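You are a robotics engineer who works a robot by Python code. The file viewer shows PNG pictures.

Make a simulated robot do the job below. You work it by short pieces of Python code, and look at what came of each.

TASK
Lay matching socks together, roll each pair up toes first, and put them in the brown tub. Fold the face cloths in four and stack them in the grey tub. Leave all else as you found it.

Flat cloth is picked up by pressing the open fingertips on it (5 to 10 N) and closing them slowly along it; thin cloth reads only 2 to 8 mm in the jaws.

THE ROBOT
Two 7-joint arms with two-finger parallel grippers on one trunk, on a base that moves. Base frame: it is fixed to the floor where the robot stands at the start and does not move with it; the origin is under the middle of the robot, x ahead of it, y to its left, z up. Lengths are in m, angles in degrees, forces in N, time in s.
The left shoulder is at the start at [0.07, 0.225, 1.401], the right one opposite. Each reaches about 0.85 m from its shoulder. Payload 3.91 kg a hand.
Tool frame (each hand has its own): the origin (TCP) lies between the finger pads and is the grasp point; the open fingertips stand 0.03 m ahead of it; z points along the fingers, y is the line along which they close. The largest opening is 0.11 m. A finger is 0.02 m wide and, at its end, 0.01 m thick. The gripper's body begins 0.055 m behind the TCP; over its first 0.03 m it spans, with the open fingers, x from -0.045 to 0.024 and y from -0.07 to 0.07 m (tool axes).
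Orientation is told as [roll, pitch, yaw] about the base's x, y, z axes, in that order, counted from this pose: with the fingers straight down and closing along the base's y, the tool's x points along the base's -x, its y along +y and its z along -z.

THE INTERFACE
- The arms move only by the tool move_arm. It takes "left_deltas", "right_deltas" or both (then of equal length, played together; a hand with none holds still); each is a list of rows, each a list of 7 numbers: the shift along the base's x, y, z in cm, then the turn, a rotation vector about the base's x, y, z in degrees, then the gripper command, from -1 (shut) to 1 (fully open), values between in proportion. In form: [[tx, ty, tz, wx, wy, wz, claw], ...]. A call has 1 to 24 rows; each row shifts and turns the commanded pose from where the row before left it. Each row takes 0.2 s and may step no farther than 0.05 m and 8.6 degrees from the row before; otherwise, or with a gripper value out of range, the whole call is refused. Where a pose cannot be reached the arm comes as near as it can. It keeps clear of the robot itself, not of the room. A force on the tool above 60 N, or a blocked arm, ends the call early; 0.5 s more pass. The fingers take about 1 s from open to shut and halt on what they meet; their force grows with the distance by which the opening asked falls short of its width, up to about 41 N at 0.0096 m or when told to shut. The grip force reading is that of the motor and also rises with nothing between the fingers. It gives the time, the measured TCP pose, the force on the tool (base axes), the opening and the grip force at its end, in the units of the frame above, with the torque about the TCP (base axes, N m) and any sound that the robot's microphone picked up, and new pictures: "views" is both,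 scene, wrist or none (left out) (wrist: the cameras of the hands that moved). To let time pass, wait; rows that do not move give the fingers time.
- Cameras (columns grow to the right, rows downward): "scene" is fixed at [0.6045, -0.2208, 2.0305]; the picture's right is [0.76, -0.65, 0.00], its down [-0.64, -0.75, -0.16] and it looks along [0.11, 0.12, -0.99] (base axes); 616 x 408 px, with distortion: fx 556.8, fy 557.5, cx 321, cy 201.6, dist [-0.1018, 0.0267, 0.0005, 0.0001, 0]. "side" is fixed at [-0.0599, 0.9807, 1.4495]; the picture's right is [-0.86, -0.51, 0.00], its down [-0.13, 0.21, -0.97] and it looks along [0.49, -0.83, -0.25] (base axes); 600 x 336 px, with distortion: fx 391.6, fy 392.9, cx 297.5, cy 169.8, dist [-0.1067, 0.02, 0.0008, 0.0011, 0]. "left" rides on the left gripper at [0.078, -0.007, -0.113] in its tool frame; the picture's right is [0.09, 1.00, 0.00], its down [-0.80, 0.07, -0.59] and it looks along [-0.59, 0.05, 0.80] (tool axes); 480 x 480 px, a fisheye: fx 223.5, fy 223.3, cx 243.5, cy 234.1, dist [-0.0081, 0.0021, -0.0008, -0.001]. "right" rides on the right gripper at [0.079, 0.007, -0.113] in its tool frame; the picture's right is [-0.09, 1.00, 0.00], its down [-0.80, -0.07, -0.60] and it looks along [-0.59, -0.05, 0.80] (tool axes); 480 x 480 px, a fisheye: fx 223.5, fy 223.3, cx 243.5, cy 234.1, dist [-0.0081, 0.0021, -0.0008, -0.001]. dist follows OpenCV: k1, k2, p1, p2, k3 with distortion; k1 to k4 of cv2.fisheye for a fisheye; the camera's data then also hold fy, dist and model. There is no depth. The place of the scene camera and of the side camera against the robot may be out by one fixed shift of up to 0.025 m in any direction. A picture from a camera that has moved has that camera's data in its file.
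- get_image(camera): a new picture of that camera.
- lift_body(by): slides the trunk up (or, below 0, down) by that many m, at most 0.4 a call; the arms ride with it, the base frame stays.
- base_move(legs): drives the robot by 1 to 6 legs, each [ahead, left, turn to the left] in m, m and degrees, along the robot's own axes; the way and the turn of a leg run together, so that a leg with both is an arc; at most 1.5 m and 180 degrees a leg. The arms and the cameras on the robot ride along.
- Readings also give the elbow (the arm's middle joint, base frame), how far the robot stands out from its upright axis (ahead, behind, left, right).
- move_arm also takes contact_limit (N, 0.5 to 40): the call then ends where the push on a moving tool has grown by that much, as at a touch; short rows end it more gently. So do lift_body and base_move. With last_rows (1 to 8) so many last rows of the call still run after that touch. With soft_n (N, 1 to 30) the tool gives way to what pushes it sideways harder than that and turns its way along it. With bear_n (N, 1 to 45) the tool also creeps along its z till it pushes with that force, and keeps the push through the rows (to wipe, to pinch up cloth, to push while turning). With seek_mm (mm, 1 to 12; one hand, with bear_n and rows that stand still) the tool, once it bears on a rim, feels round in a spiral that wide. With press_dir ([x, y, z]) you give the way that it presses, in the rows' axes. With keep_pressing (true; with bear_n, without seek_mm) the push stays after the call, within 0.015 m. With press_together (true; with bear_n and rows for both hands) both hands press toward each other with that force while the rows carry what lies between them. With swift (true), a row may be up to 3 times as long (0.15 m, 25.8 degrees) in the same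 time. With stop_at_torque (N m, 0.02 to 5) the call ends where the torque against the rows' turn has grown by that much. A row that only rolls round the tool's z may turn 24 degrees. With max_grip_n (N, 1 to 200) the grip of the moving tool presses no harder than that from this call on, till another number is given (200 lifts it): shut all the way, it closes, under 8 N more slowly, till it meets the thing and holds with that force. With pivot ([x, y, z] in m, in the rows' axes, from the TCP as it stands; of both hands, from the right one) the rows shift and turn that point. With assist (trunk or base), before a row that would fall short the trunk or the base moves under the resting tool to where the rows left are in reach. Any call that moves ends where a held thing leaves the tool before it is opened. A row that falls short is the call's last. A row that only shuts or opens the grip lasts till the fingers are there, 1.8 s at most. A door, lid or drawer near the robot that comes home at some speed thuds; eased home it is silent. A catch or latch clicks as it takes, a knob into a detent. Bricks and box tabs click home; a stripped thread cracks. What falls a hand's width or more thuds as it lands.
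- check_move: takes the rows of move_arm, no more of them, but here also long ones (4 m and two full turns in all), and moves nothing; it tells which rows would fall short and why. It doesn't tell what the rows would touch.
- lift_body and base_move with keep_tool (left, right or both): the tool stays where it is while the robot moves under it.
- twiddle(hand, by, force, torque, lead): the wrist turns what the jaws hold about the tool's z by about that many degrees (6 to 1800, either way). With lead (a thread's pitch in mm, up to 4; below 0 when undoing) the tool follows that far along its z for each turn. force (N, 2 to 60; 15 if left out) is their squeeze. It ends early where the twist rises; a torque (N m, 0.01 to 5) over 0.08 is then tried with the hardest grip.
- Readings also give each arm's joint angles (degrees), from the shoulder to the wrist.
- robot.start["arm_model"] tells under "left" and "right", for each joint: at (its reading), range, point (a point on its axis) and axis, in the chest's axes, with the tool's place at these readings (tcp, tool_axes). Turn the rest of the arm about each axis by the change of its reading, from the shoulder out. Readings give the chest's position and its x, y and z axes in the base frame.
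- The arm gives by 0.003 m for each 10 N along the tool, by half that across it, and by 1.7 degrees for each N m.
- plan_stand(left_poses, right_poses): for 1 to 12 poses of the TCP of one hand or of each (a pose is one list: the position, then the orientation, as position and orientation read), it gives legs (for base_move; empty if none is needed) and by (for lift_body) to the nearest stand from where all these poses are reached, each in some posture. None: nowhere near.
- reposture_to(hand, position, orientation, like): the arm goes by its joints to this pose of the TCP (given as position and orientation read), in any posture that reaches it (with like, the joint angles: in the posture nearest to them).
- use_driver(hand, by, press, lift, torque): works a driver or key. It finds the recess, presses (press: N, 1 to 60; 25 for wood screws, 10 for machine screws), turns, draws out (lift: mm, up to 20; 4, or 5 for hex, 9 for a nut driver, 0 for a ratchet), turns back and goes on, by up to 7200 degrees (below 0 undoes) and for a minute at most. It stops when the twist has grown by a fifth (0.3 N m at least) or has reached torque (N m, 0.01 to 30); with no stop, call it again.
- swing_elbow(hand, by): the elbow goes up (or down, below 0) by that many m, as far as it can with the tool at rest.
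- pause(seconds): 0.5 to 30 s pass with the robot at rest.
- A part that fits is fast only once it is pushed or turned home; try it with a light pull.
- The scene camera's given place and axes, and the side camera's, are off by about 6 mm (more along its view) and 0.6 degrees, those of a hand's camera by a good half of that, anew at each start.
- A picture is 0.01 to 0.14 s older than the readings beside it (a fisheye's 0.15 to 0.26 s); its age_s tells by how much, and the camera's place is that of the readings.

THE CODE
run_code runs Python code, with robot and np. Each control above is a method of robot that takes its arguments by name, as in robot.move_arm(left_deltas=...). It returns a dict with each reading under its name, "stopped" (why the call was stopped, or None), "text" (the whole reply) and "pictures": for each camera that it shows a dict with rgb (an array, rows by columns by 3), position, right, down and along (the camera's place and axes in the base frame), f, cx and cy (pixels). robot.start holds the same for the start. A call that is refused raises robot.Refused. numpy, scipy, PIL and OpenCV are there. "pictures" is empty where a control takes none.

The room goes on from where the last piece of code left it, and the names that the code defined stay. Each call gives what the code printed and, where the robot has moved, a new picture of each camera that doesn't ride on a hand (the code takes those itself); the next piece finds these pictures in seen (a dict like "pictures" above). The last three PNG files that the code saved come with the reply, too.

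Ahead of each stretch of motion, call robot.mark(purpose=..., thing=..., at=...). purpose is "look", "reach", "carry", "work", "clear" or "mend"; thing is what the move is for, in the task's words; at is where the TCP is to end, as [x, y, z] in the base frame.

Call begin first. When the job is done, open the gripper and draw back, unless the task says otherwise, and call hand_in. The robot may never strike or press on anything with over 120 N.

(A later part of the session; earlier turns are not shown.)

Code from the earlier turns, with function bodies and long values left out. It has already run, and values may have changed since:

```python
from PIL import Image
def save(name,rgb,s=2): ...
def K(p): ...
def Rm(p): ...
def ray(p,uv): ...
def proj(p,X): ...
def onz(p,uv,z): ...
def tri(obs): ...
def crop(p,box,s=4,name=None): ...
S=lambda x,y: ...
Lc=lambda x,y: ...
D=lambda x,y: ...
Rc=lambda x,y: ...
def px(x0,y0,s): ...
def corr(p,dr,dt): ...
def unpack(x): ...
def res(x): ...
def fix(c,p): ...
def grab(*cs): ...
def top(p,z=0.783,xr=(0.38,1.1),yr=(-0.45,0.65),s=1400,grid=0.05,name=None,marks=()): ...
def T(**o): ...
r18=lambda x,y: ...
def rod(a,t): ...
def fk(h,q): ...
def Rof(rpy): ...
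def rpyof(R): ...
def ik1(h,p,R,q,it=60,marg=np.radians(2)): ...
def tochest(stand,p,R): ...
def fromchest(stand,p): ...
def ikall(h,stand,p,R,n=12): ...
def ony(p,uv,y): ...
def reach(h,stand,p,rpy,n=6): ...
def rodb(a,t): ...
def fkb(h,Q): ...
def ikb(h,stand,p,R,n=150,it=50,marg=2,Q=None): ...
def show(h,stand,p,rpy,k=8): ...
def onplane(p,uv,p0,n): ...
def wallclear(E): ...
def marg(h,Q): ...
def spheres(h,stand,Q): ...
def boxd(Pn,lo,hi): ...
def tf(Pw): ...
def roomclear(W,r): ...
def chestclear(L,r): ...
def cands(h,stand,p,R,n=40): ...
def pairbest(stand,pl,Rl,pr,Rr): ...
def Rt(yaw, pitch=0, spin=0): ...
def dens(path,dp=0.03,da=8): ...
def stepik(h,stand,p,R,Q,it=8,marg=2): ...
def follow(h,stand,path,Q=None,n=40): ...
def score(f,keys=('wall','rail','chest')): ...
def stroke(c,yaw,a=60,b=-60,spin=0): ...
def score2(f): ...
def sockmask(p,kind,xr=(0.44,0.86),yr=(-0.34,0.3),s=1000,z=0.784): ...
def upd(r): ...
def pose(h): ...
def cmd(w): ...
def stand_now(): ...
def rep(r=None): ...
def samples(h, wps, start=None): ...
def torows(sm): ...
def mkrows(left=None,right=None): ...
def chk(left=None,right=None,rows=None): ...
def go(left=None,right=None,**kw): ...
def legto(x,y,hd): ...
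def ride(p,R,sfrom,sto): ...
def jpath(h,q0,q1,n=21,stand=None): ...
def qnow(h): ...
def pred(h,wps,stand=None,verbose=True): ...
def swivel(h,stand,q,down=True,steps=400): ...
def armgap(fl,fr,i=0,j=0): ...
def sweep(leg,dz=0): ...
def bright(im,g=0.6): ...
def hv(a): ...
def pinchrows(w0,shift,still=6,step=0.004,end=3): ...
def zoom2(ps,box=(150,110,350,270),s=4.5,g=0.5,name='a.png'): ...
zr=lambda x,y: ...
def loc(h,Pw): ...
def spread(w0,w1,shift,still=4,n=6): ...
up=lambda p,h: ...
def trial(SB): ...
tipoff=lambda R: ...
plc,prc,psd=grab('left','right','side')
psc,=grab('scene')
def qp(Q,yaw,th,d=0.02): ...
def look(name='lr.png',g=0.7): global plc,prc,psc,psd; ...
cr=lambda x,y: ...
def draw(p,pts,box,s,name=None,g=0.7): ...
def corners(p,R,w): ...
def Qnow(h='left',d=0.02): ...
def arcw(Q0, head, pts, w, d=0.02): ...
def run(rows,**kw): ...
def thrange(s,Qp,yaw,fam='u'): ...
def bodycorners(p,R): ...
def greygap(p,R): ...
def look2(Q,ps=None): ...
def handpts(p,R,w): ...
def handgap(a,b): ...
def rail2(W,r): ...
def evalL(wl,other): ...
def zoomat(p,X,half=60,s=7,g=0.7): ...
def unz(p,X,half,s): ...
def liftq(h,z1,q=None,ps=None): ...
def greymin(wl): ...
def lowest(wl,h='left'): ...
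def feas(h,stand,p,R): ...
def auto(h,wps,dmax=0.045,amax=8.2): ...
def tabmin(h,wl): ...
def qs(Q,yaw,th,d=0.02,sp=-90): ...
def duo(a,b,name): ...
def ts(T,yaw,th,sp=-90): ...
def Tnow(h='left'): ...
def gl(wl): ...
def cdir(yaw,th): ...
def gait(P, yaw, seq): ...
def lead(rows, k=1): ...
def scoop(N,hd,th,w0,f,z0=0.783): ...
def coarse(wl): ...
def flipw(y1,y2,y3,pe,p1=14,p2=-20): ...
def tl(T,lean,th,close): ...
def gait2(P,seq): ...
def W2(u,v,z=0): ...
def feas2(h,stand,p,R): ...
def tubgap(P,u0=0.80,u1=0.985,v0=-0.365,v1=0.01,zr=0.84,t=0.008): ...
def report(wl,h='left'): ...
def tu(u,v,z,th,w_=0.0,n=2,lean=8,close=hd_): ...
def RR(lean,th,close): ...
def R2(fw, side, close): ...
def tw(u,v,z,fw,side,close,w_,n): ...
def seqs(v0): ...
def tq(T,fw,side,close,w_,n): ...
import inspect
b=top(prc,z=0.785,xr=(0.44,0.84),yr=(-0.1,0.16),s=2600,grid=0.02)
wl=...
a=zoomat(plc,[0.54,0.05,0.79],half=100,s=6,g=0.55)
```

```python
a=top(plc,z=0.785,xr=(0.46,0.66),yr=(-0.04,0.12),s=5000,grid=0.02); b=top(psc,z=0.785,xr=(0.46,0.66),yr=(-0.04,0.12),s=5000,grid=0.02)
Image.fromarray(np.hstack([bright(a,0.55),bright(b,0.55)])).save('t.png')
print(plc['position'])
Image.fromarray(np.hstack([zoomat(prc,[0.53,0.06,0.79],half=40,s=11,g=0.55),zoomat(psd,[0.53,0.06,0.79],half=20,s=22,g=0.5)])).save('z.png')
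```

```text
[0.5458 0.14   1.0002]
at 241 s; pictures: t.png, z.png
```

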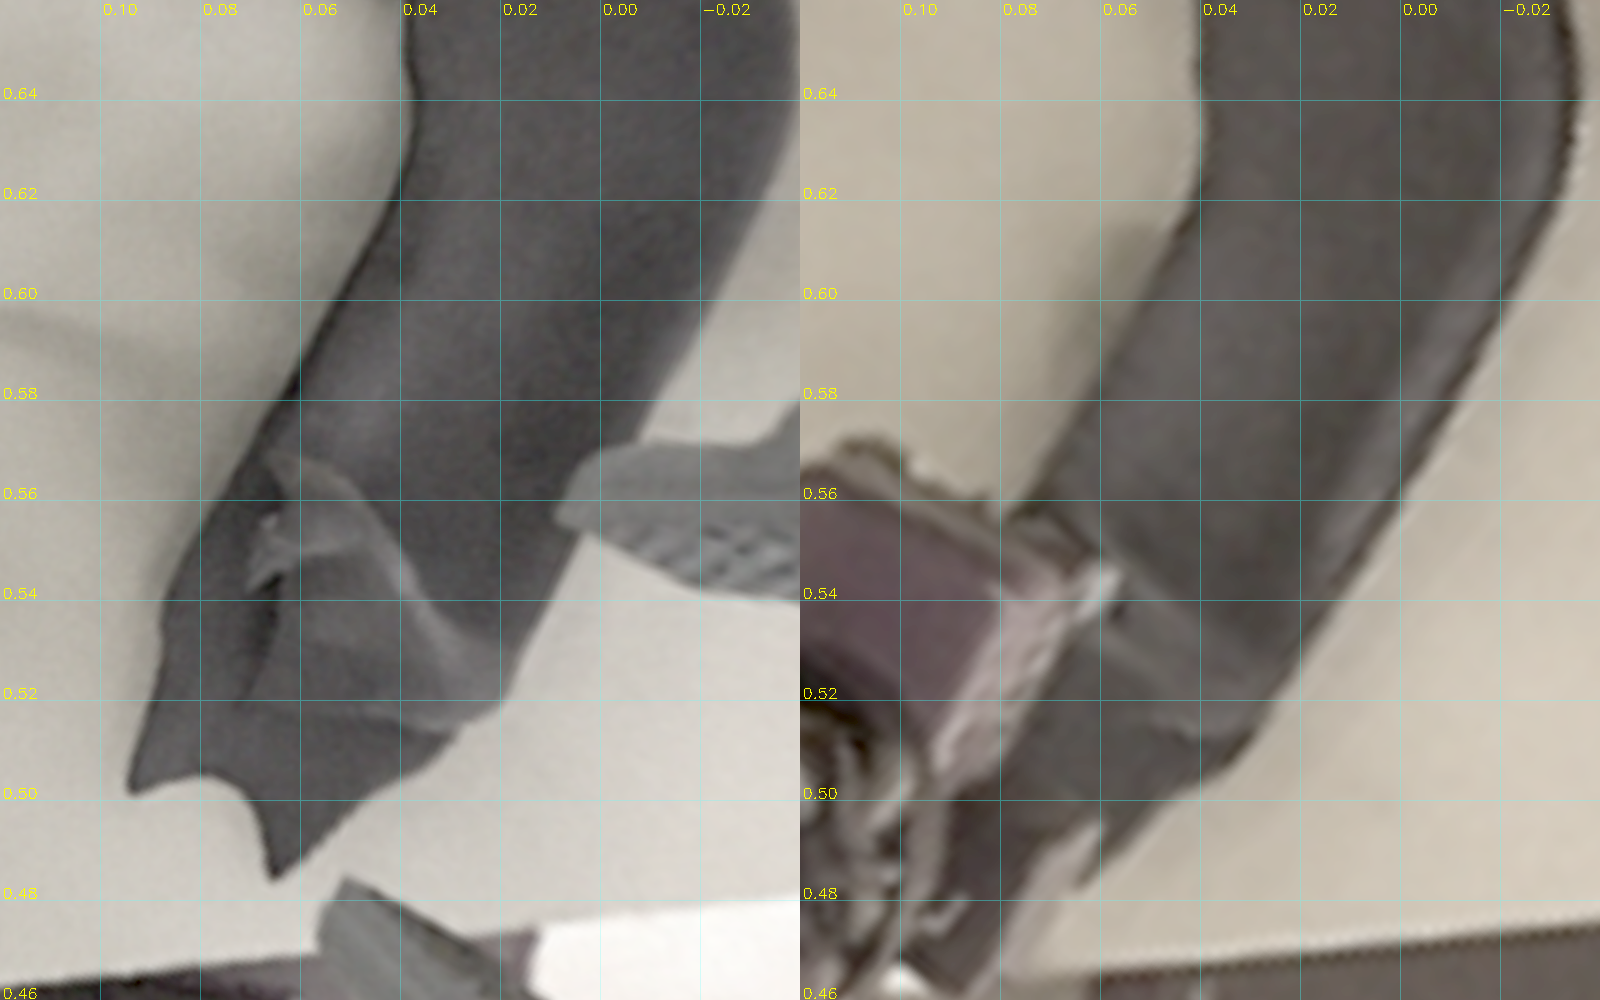

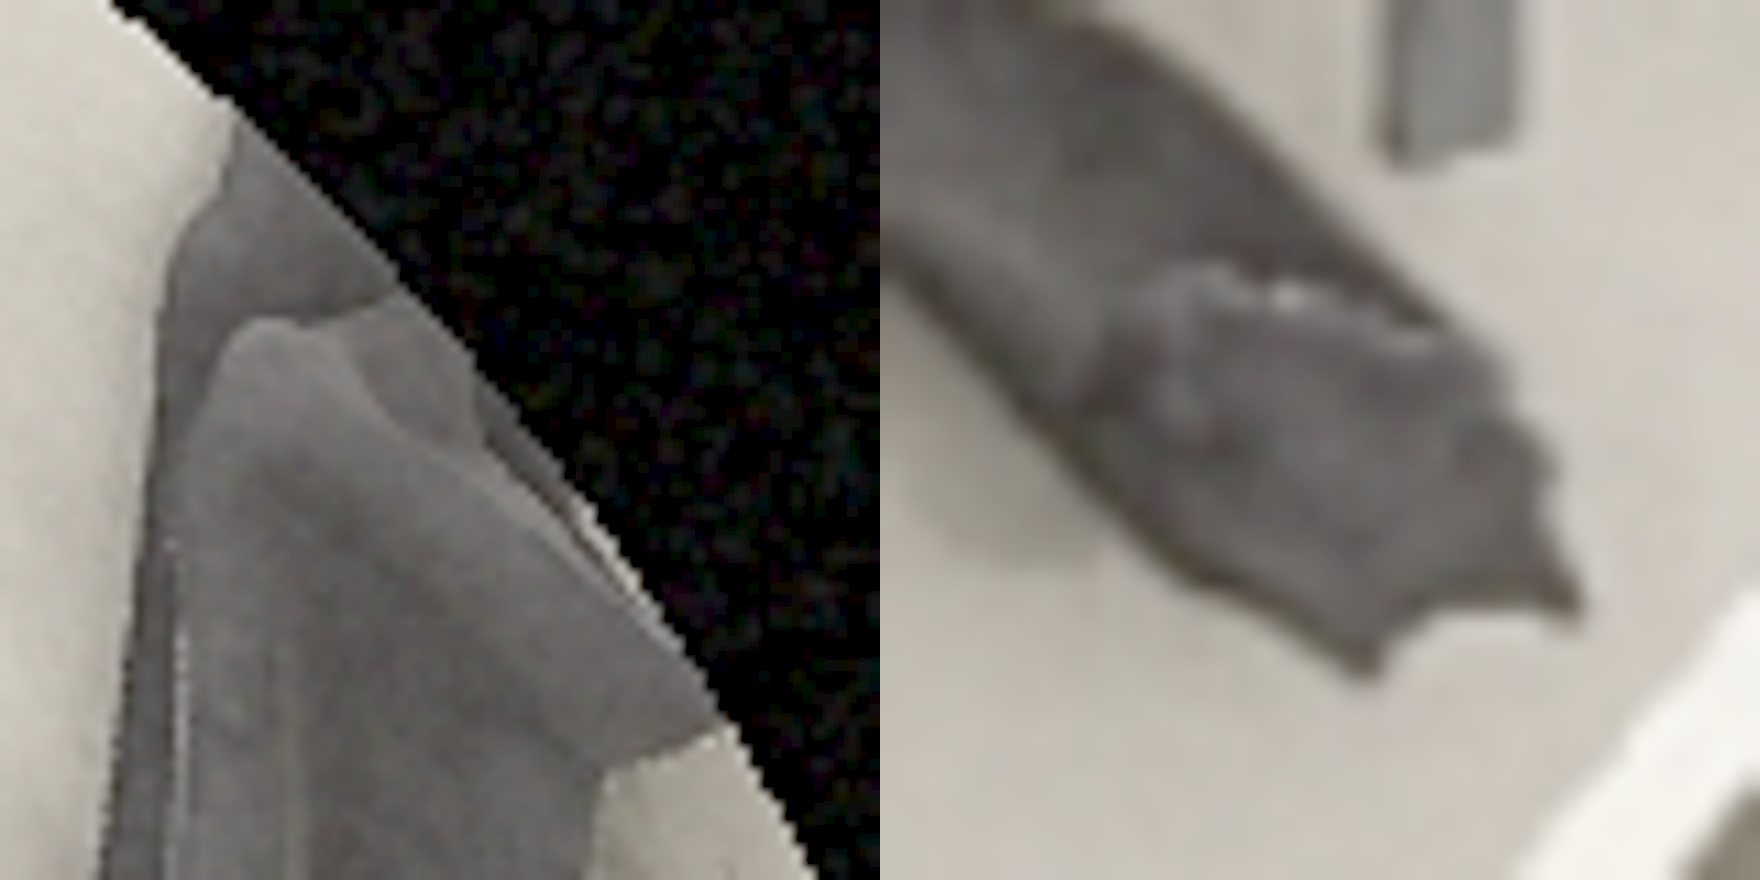

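```python
hd=-30
wl=[(*ts((0.5325,0.055,0.79),hd,2.6),0.047,4)]
r,fl=report(wl); assert 'every row' in r['text']
robot.mark(purpose="reach", thing="toes of the black socks", at=[0.55,0.045,0.815])
go(left=wl)
look()
Image.fromarray(zoomat(plc,[0.535,0.055,0.79],half=110,s=5,g=0.55)).save('z.png')
```

```text
pred left err 0.0000 [  45.   47. -110.  118.  -46.  -51.   35.] el [0.61 0.33 1.19] {'wall': 0.372, 'rail': 0.089, 'postL': 0.158, 'back': 0.364, 'grey': 0.158, 'brown': 0.205, 'chest': 0.053}
 grey 0.152 tub 0.201 rail 0.098 hand 0.095 low 0.788 rows 4
check: every row is in reach
  text: ["left joints allow a turn about the tool's z of: [230.0, -310.0]", 'stops so far: 1, the hardest at 101 N']
  left [0.5308, 0.0561, 0.8201] [2.9, 0.0, -120.0] F [-1.5, -2.8, 2.8] w 0.0473 g 0.1 q [44.9, 48.5, -110.5, 118.7, -44.2, -52.0, 33.0] el [0.607, 0.337, 1.196]
  right [0.5463, -0.1822, 0.87] [-0.2, 4.0, -24.8] F [-0.2, 0.4, 0.0] w 0.0299 g 0.1 q [-27.4, 10.0, -25.4, 118.8, -15.9, -93.1, 57.5] el [0.2209, -0.311, 1.0791]
  t 242.5 stand (0.3176, -0.0522, -10.1, 1.3511)
at 242 s; pictures: scene, side, lr.png, z.png
```

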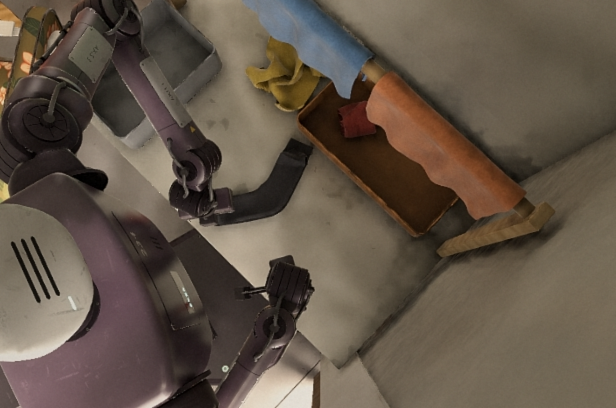

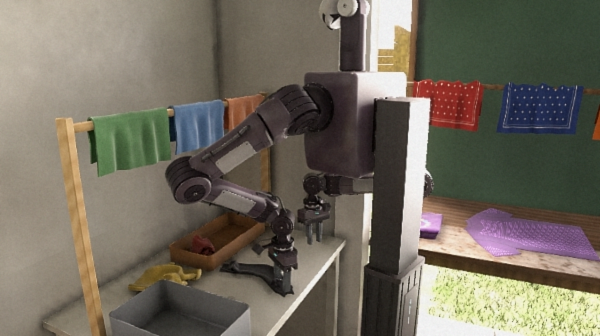

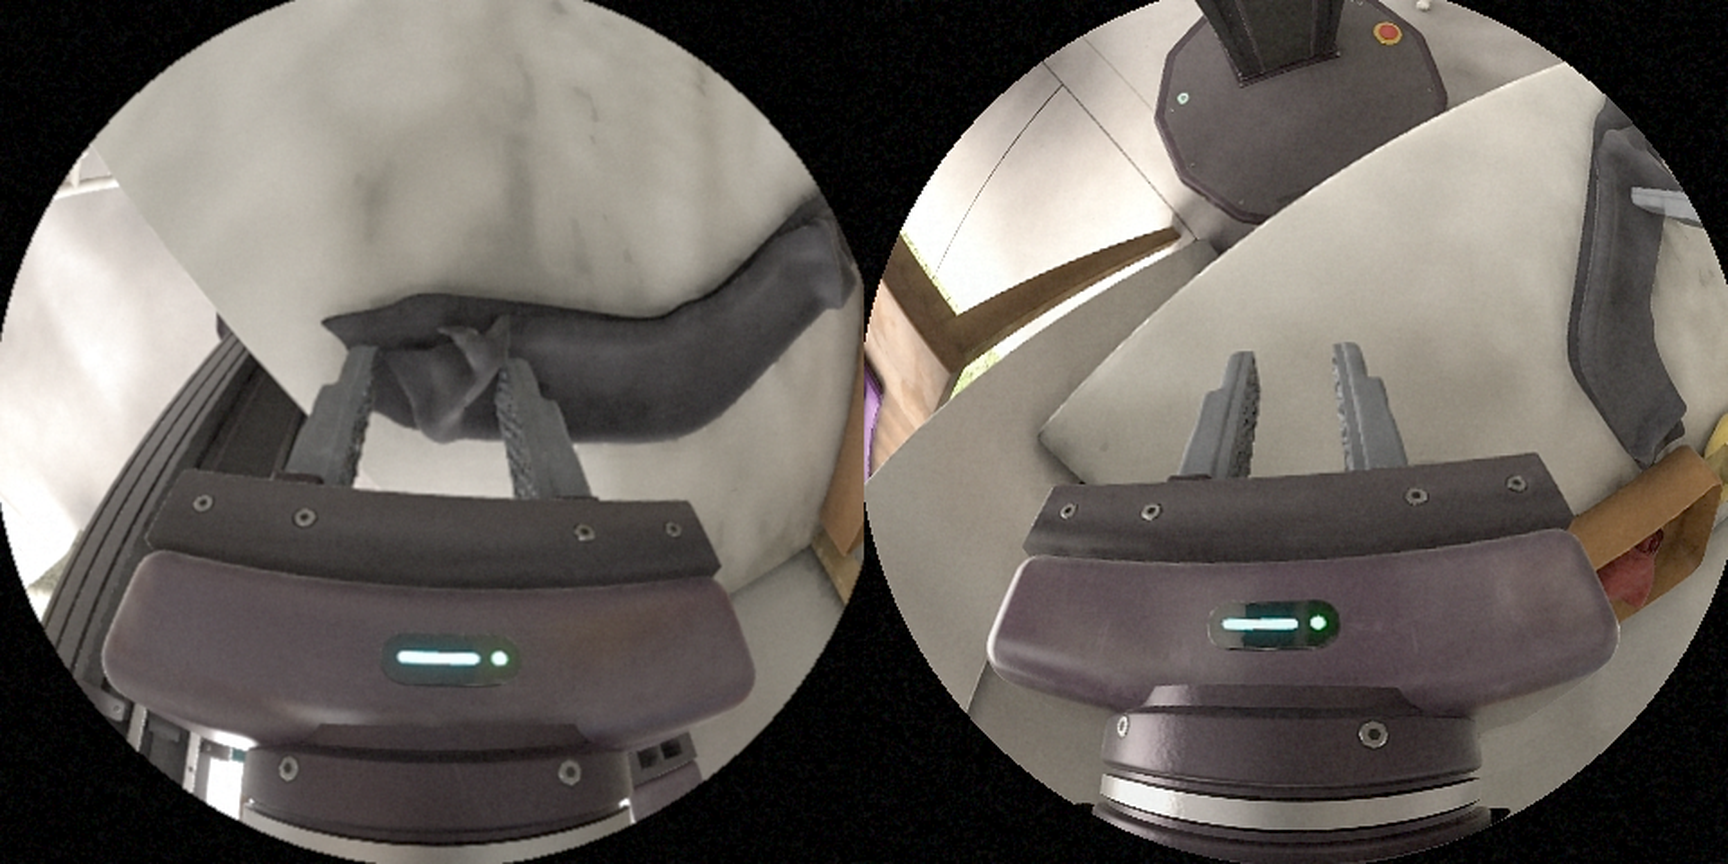

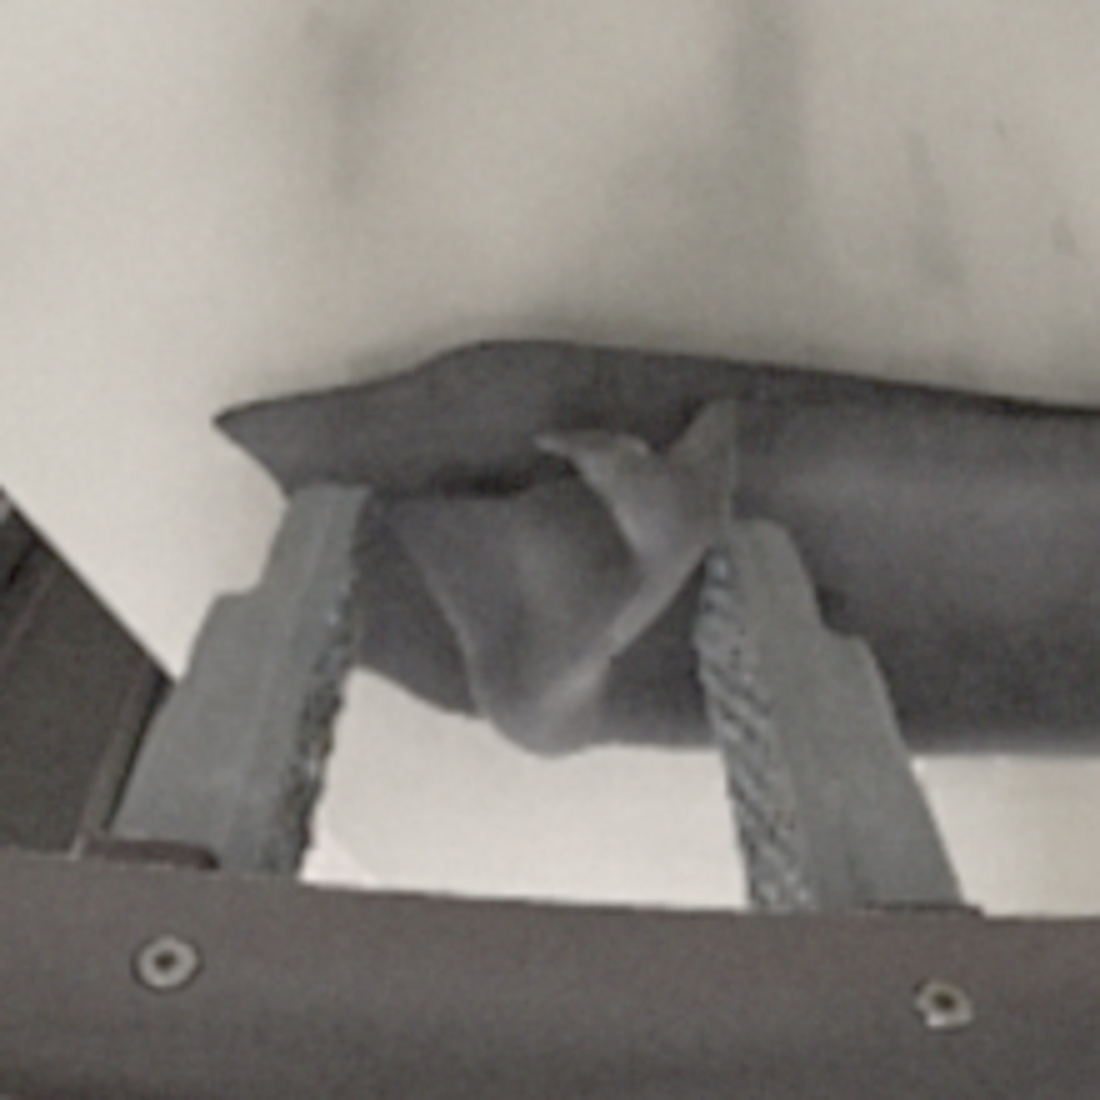

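```python
rows=pinchrows(0.047,0.021*hv(-30),still=4,step=0.008,end=1)
s=0.15*hv(-30); rows[0]=[float(s[0]),float(s[1]),-0.3,0,0,0,rows[0][6]]
run({'left':rows},bear_n=7)
look()
Image.fromarray(zoomat(plc,Tnow('left'),half=110,s=5,g=0.55)).save('z.png'); print(Tnow('left'))
```

```text
text: ["left joints allow a turn about the tool's z of: [230.0, -310.0]", 'stops so far: 1, the hardest at 101 N']
  left [0.551, 0.0442, 0.8142] [2.8, 0.1, -120.1] F [-2.4, 0.6, 6.2] w 0.0048 g 36.6 q [45.2, 45.8, -107.7, 115.1, -47.8, -49.6, 34.5] el [0.614, 0.324, 1.19]
  right [0.5464, -0.1823, 0.87] [-0.2, 4.0, -24.8] F [-0.2, 0.4, 0.0] w 0.0299 g 0.1 q [-27.3, 9.9, -25.3, 118.7, -15.9, -93.1, 57.5] el [0.2209, -0.311, 1.0791]
  t 245.4 stand (0.3175, -0.0522, -10.1, 1.3511)
[0.5523 0.0435 0.7842]
at 246 s; pictures: scene, side, lr.png, z.png
```

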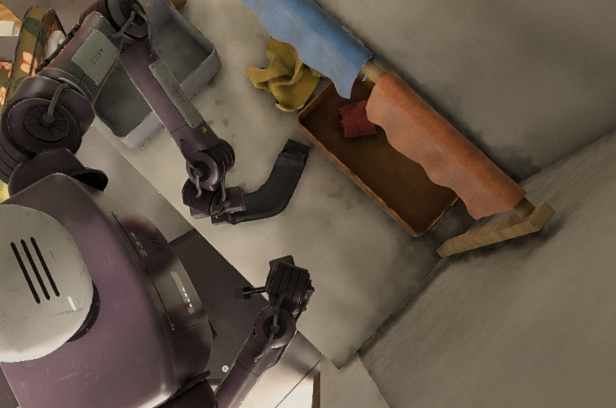

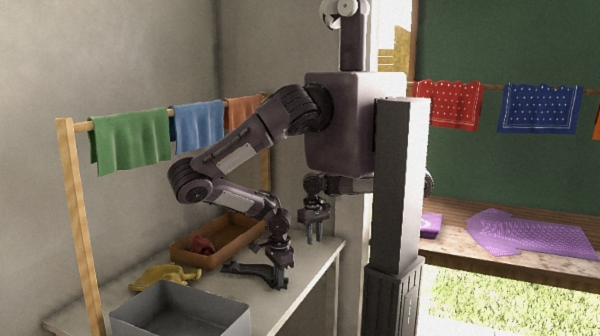

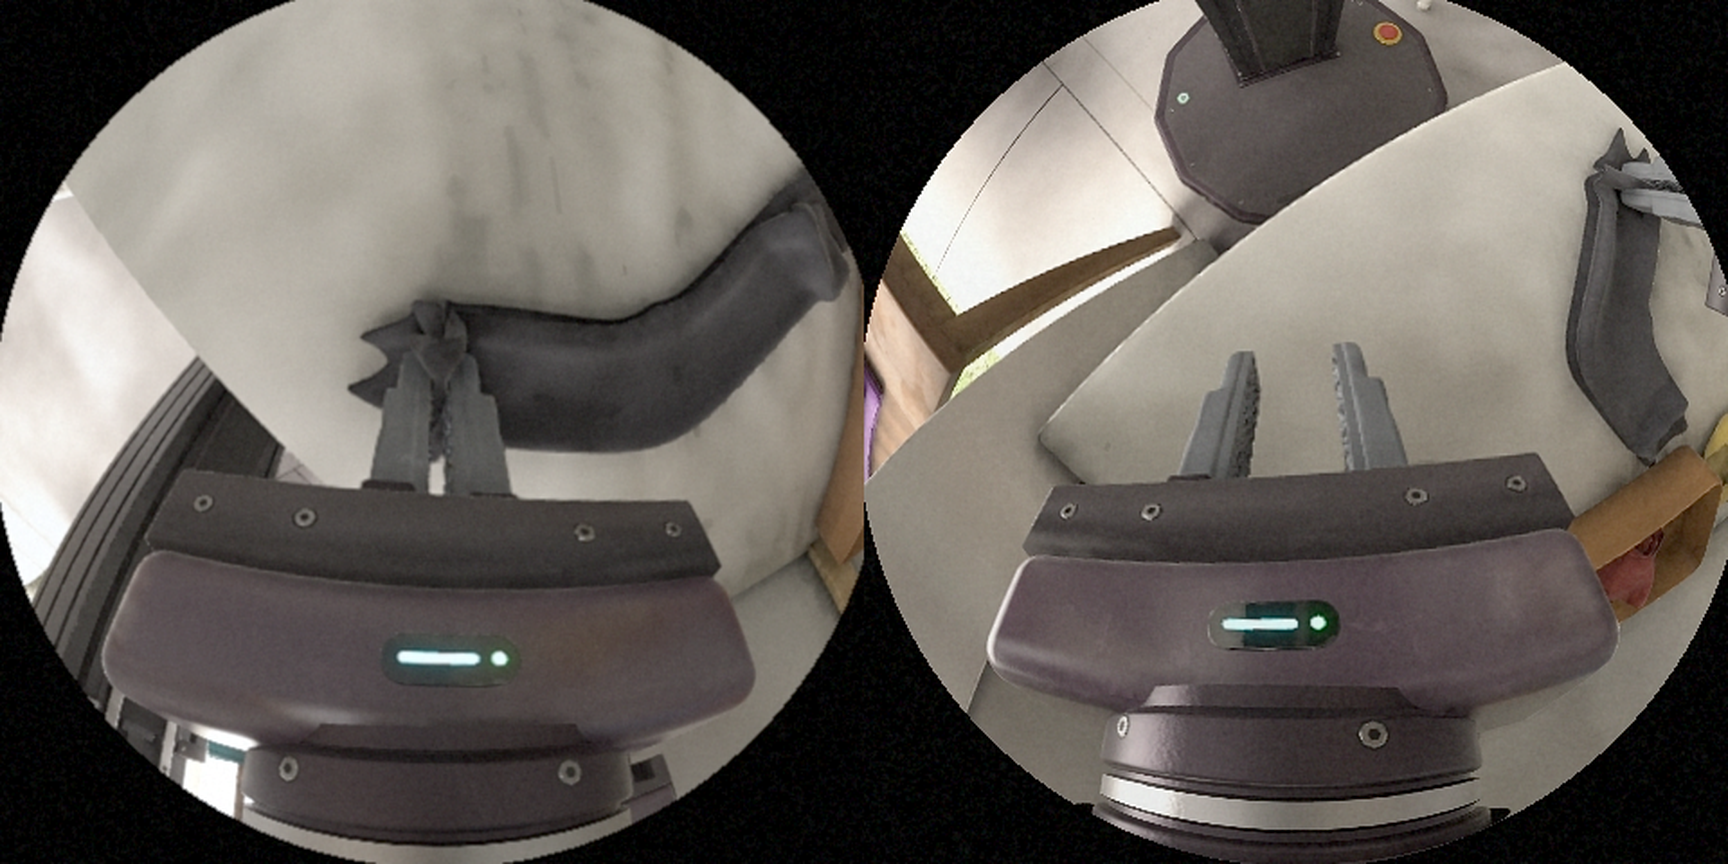

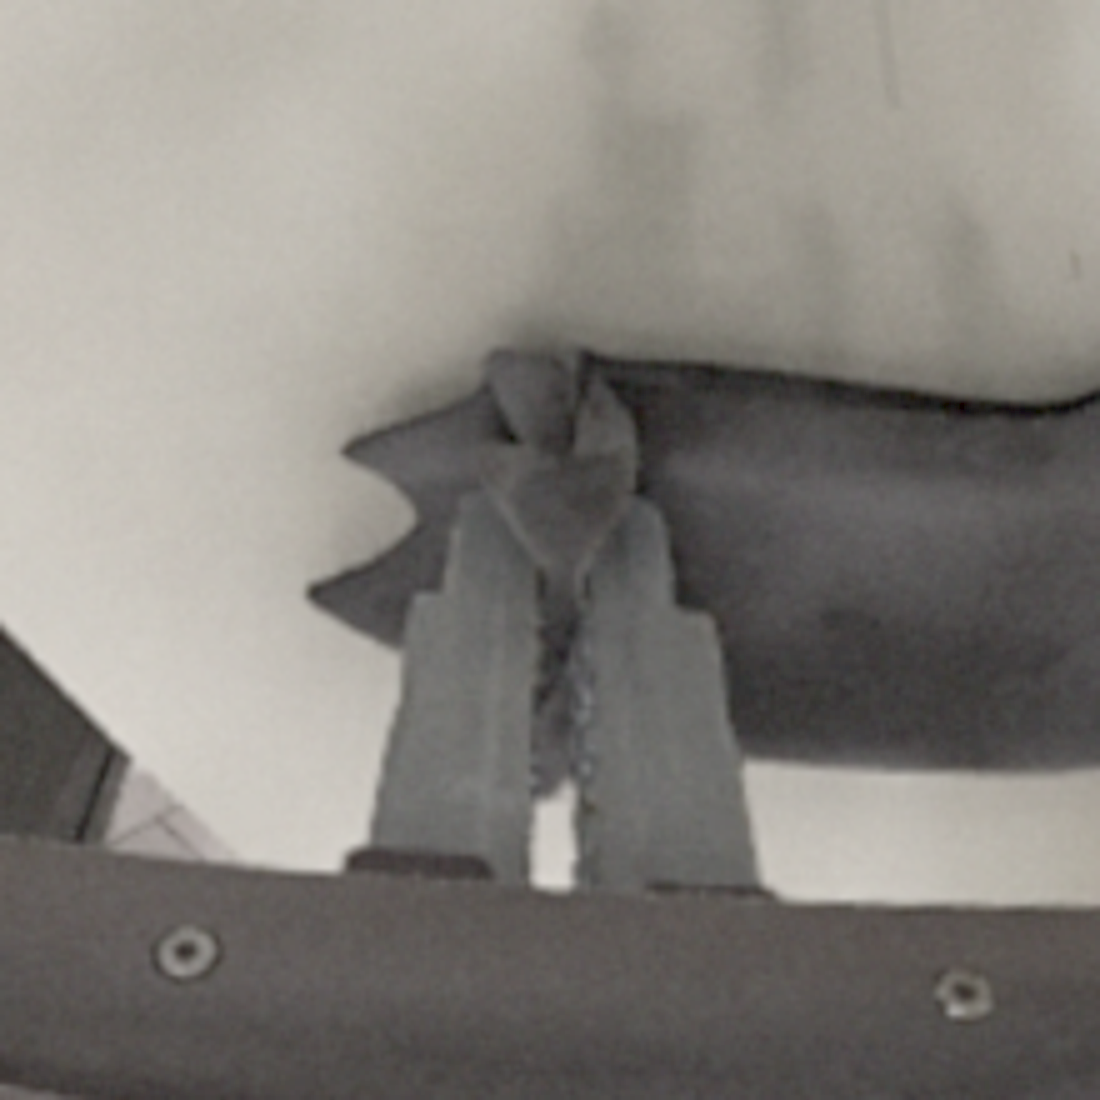

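```python
T0=Tnow('left'); h=hv(-27)
def P_(d,z): return np.array([T0[0],T0[1],0])+d*h+[0,0,z]
wl=auto('left',[(*tl(P_(0.005,0.808),-28,-12,-30),0,3),(*tl(P_(0.022,0.822),-26,-32,-28),0,3),(*tl(P_(0.046,0.809),-24,-50,-26),0,3)])
r,fl=report(wl); assert 'every row' in r['text']
```

```text
pred left err 0.0000 [  65.    0. -130.   55.  -82.   35.   35.] el [0.69 0.1  1.21] {'wall': 0.222, 'rail': 0.027, 'postL': 0.176, 'back': 0.273, 'grey': 0.169, 'brown': 0.062, 'chest': 0.09}
 grey 0.164 tub 0.063 rail 0.035 hand 0.085 low 0.784 rows 9
check: every row is in reach
at 246 s; pictures: scene, side
```

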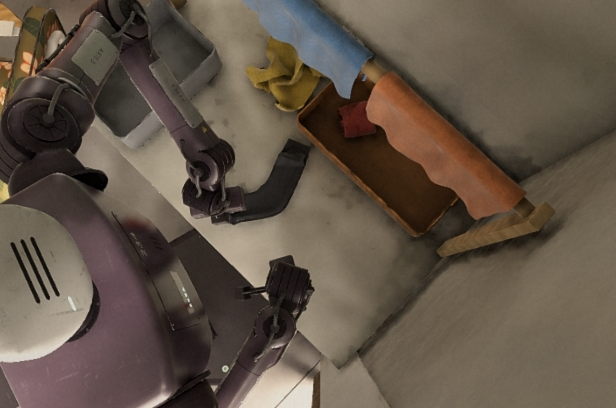

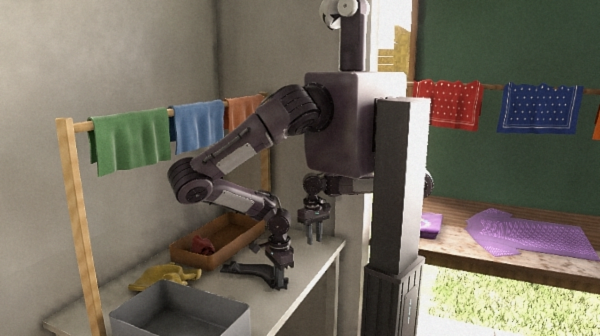

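```python
robot.mark(purpose="work", thing="black socks, first turn from the toes", at=[0.614,0.013,0.828])
go(left=wl)
look()
Image.fromarray(np.hstack([zoomat(plc,Tnow('left'),half=90,s=5,g=0.55),zoomat(psd,Tnow('left'),half=30,s=15,g=0.5)])).save('z.png'); print(Tnow('left'))
```

```text
text: ["left joints allow a turn about the tool's z of: [220.0, -130.0]", 'stops so far: 1, the hardest at 101 N']
  left [0.6152, 0.0143, 0.8273] [-50.0, -1.1, -115.4] F [-2.0, -1.0, 1.3] w 0.0044 g 34.5 q [64.4, 2.0, -127.0, 55.6, -83.3, 32.1, 35.2] el [0.687, 0.101, 1.211]
  right [0.5462, -0.183, 0.8699] [-0.2, 4.0, -24.8] F [-0.2, 0.3, -0.4] w 0.0299 g 0.0 q [-27.5, 10.1, -25.4, 118.9, -15.9, -93.0, 57.6] el [0.22, -0.312, 1.079]
  t 248.5 stand (0.3176, -0.0523, -10.1, 1.351)
[0.5943 0.0238 0.808 ]
at 248 s; pictures: scene, side, lr.png, z.png
```

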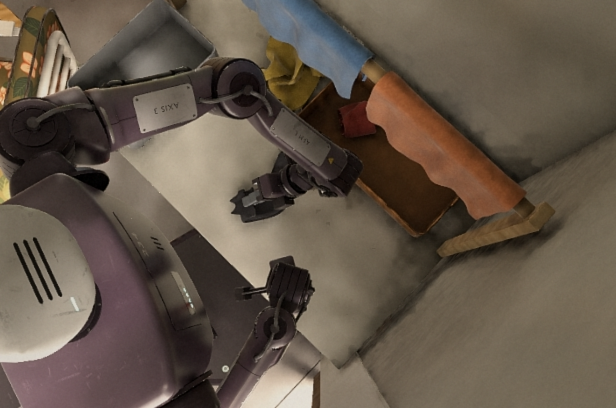

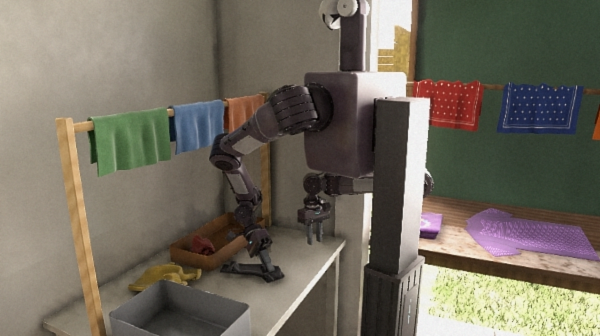

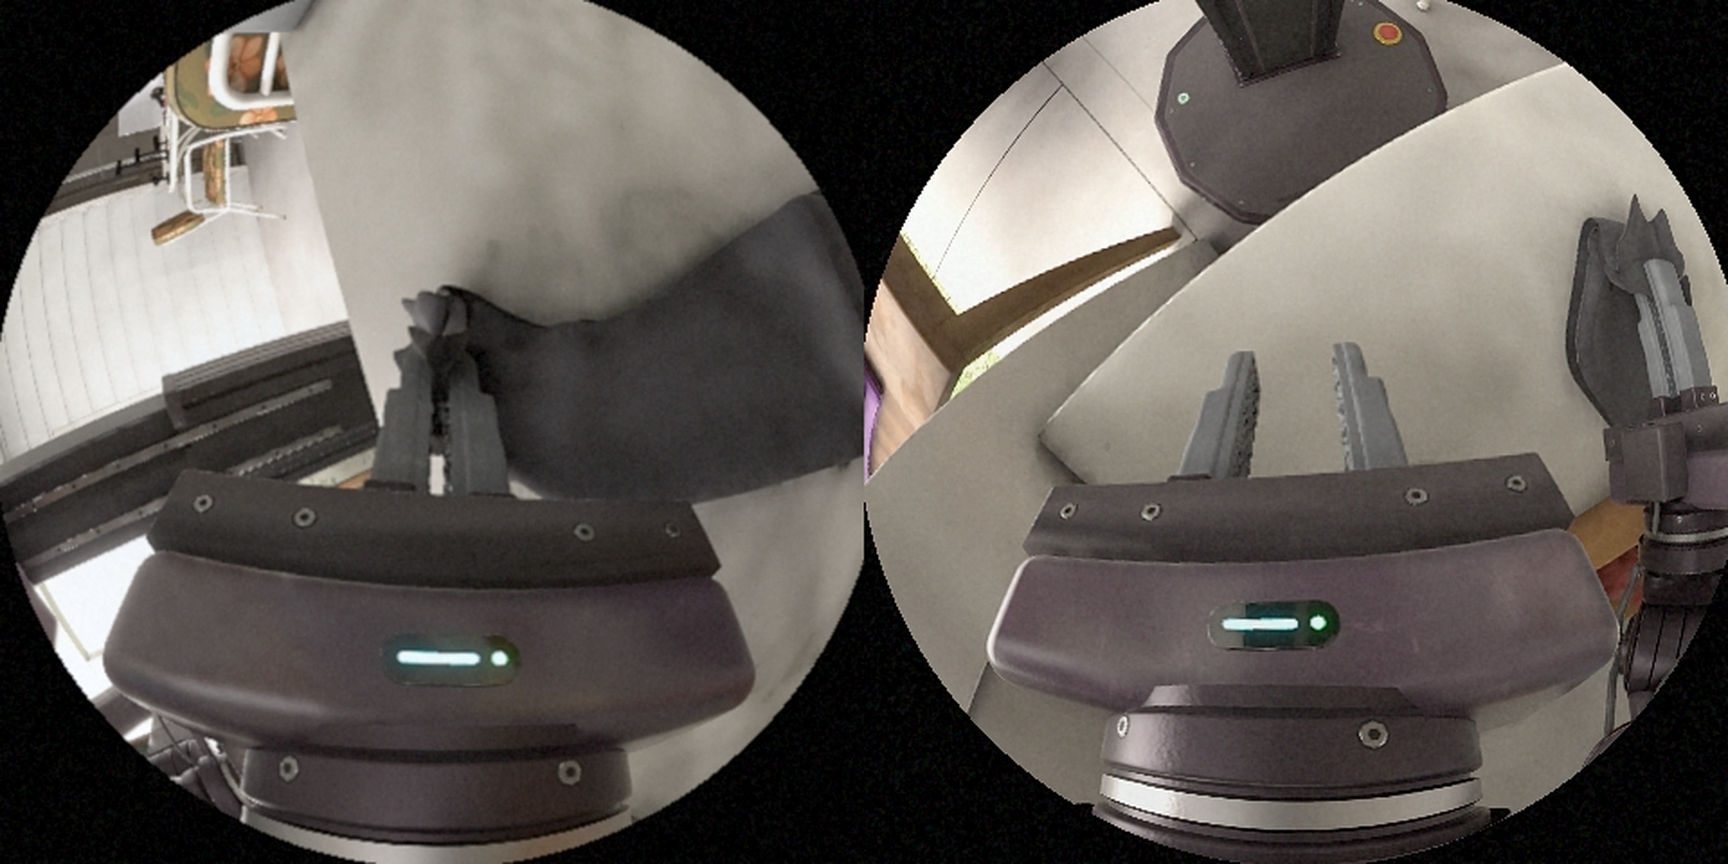

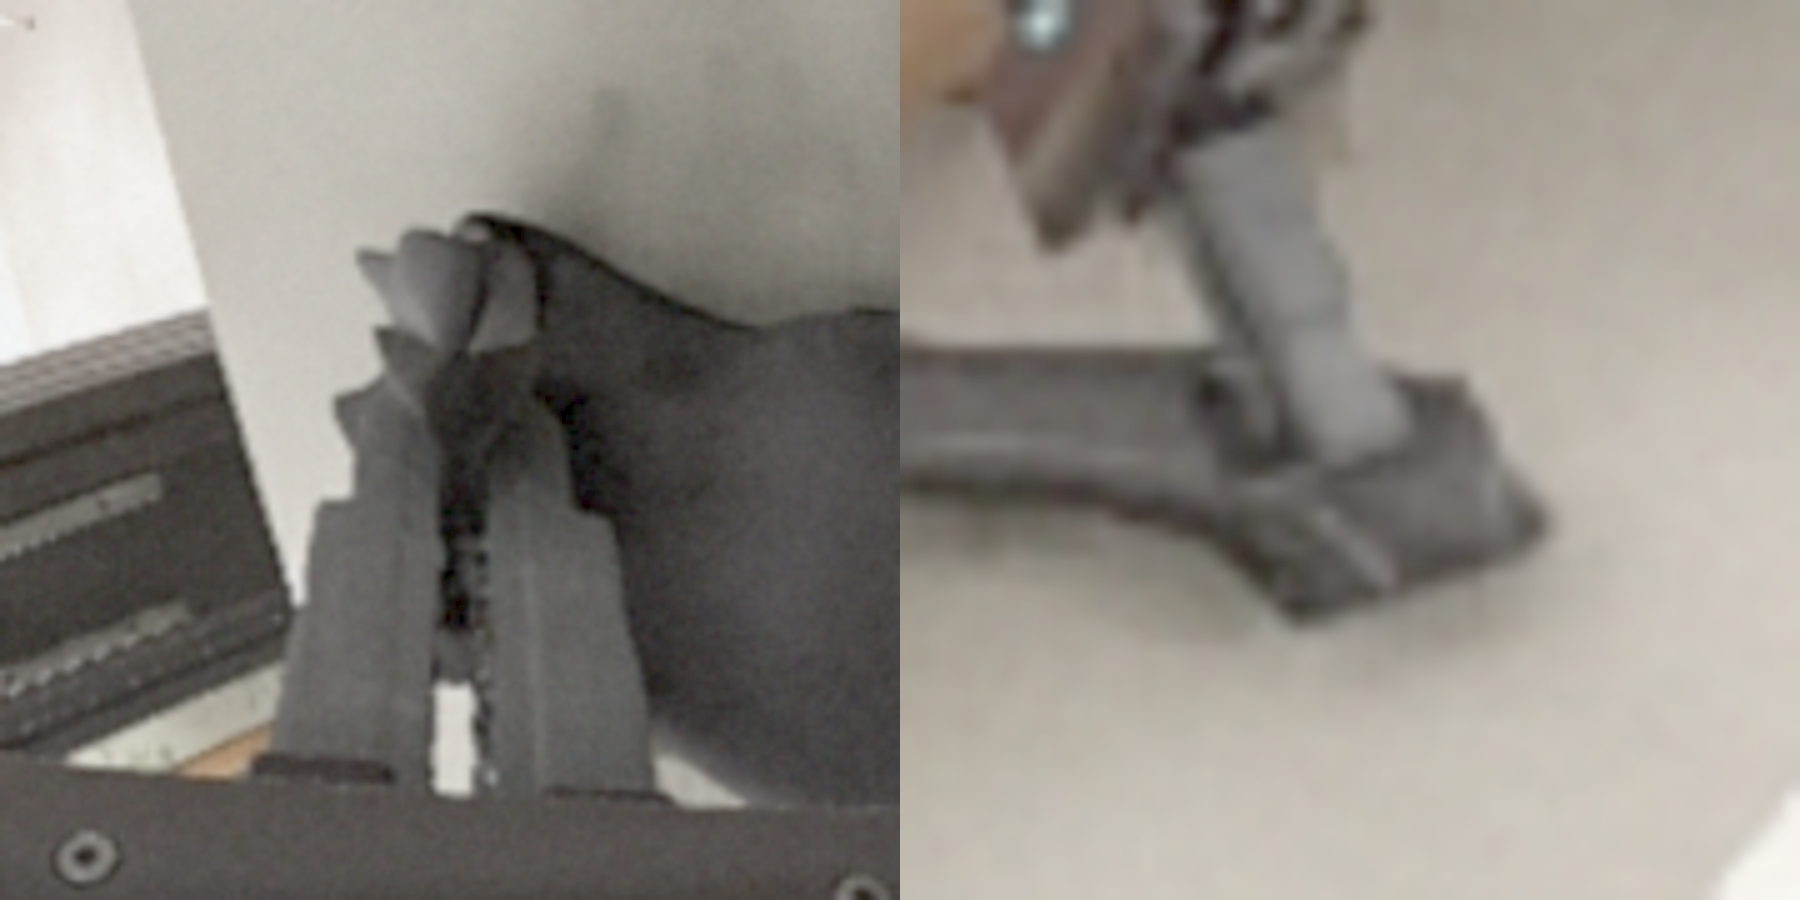

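```python
print(onz(plc,px(0,0,1.8)(445,287),0.79),onz(prc,px(-480,0,1.8)(1588,220),0.79))
a=top(prc,z=0.787,xr=(0.5,0.70),yr=(-0.05,0.11),s=5000,grid=0.02); b=top(psc,z=0.785,xr=(0.5,0.70),yr=(-0.05,0.11),s=5000,grid=0.02)
Image.fromarray(np.hstack([bright(a,0.55),bright(b,0.55)])).save('t.png')
```

```text
[[0.5885 0.0568 0.79  ]] [[ 0.5595 -0.0025  0.79  ]]
at 248 s; pictures: t.png
```

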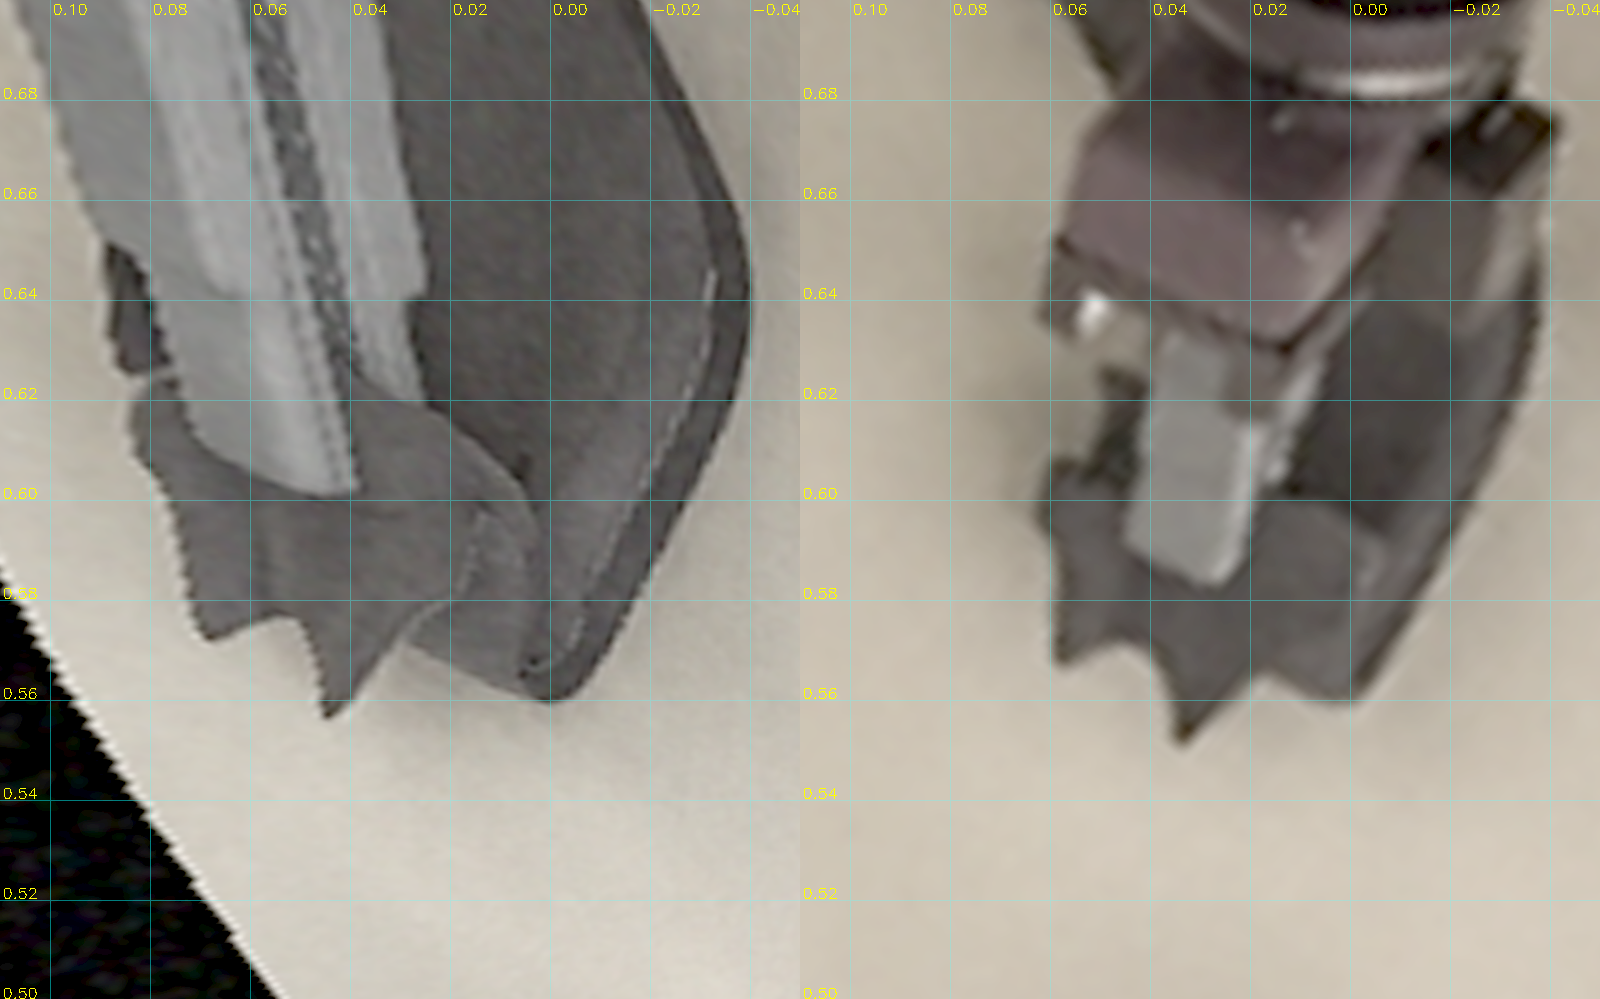

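```python
T1=Tnow('left'); h=hv(-25)
wl=auto('left',[(*tl(T1+0.010*h+[0,0,-0.003],-24,-46,-26),0.02,2),(*tl(T1+0.030*h+[0,0,0.008],-22,-36,-25),0.026,2),(*tl(T1+0.048*h+[0,0,0.034],-20,-20,-24),0.035,3),(*tl(T1+0.04*h+[0,0,0.06],-20,-4,-22),0.045,2)])
r,fl=report(wl); assert 'every row' in r['text']
robot.mark(purpose="clear", thing="black socks", at=[0.633,0.006,0.898])
run({'left':lead(mkrows(left=wl)['left'])})
look()
X=[0.60,0.02,0.79]
Image.fromarray(np.hstack([zoomat(plc,X,half=90,s=5,g=0.55),zoomat(psd,X,half=30,s=15,g=0.5)])).save('z.png'); print(Tnow('left'))
```

```text
pred left err 0.0000 [  79.   31. -119.  114.  -62.  -18.   69.] el [0.71 0.25 1.29] {'wall': 0.221, 'rail': 0.002, 'postL': 0.209, 'back': 0.271, 'grey': 0.245, 'brown': 0.061, 'chest': 0.09}
 grey 0.24 tub 0.059 rail 0.01 hand 0.092 low 0.789 rows 9
check: every row is in reach
  text: ["left joints allow a turn about the tool's z of: [250.0, -110.0]", 'stops so far: 1, the hardest at 101 N']
  left [0.6323, 0.0065, 0.8978] [-3.9, -0.4, -112.1] F [-1.1, -1.3, 1.8] w 0.0456 g 0.0 q [80.2, 31.8, -120.4, 115.6, -61.6, -18.6, 68.5] el [0.706, 0.249, 1.296]
  right [0.5463, -0.1826, 0.8699] [-0.2, 4.0, -24.8] F [0.3, 0.2, -0.5] w 0.0299 g 0.0 q [-27.5, 10.0, -25.4, 119.0, -15.9, -93.2, 57.5] el [0.22, -0.311, 1.079]
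  t 251.5 stand (0.3175, -0.0522, -10.1, 1.3502)
[0.6303 0.0071 0.8679]
at 252 s; pictures: scene, side, lr.png, z.png
```

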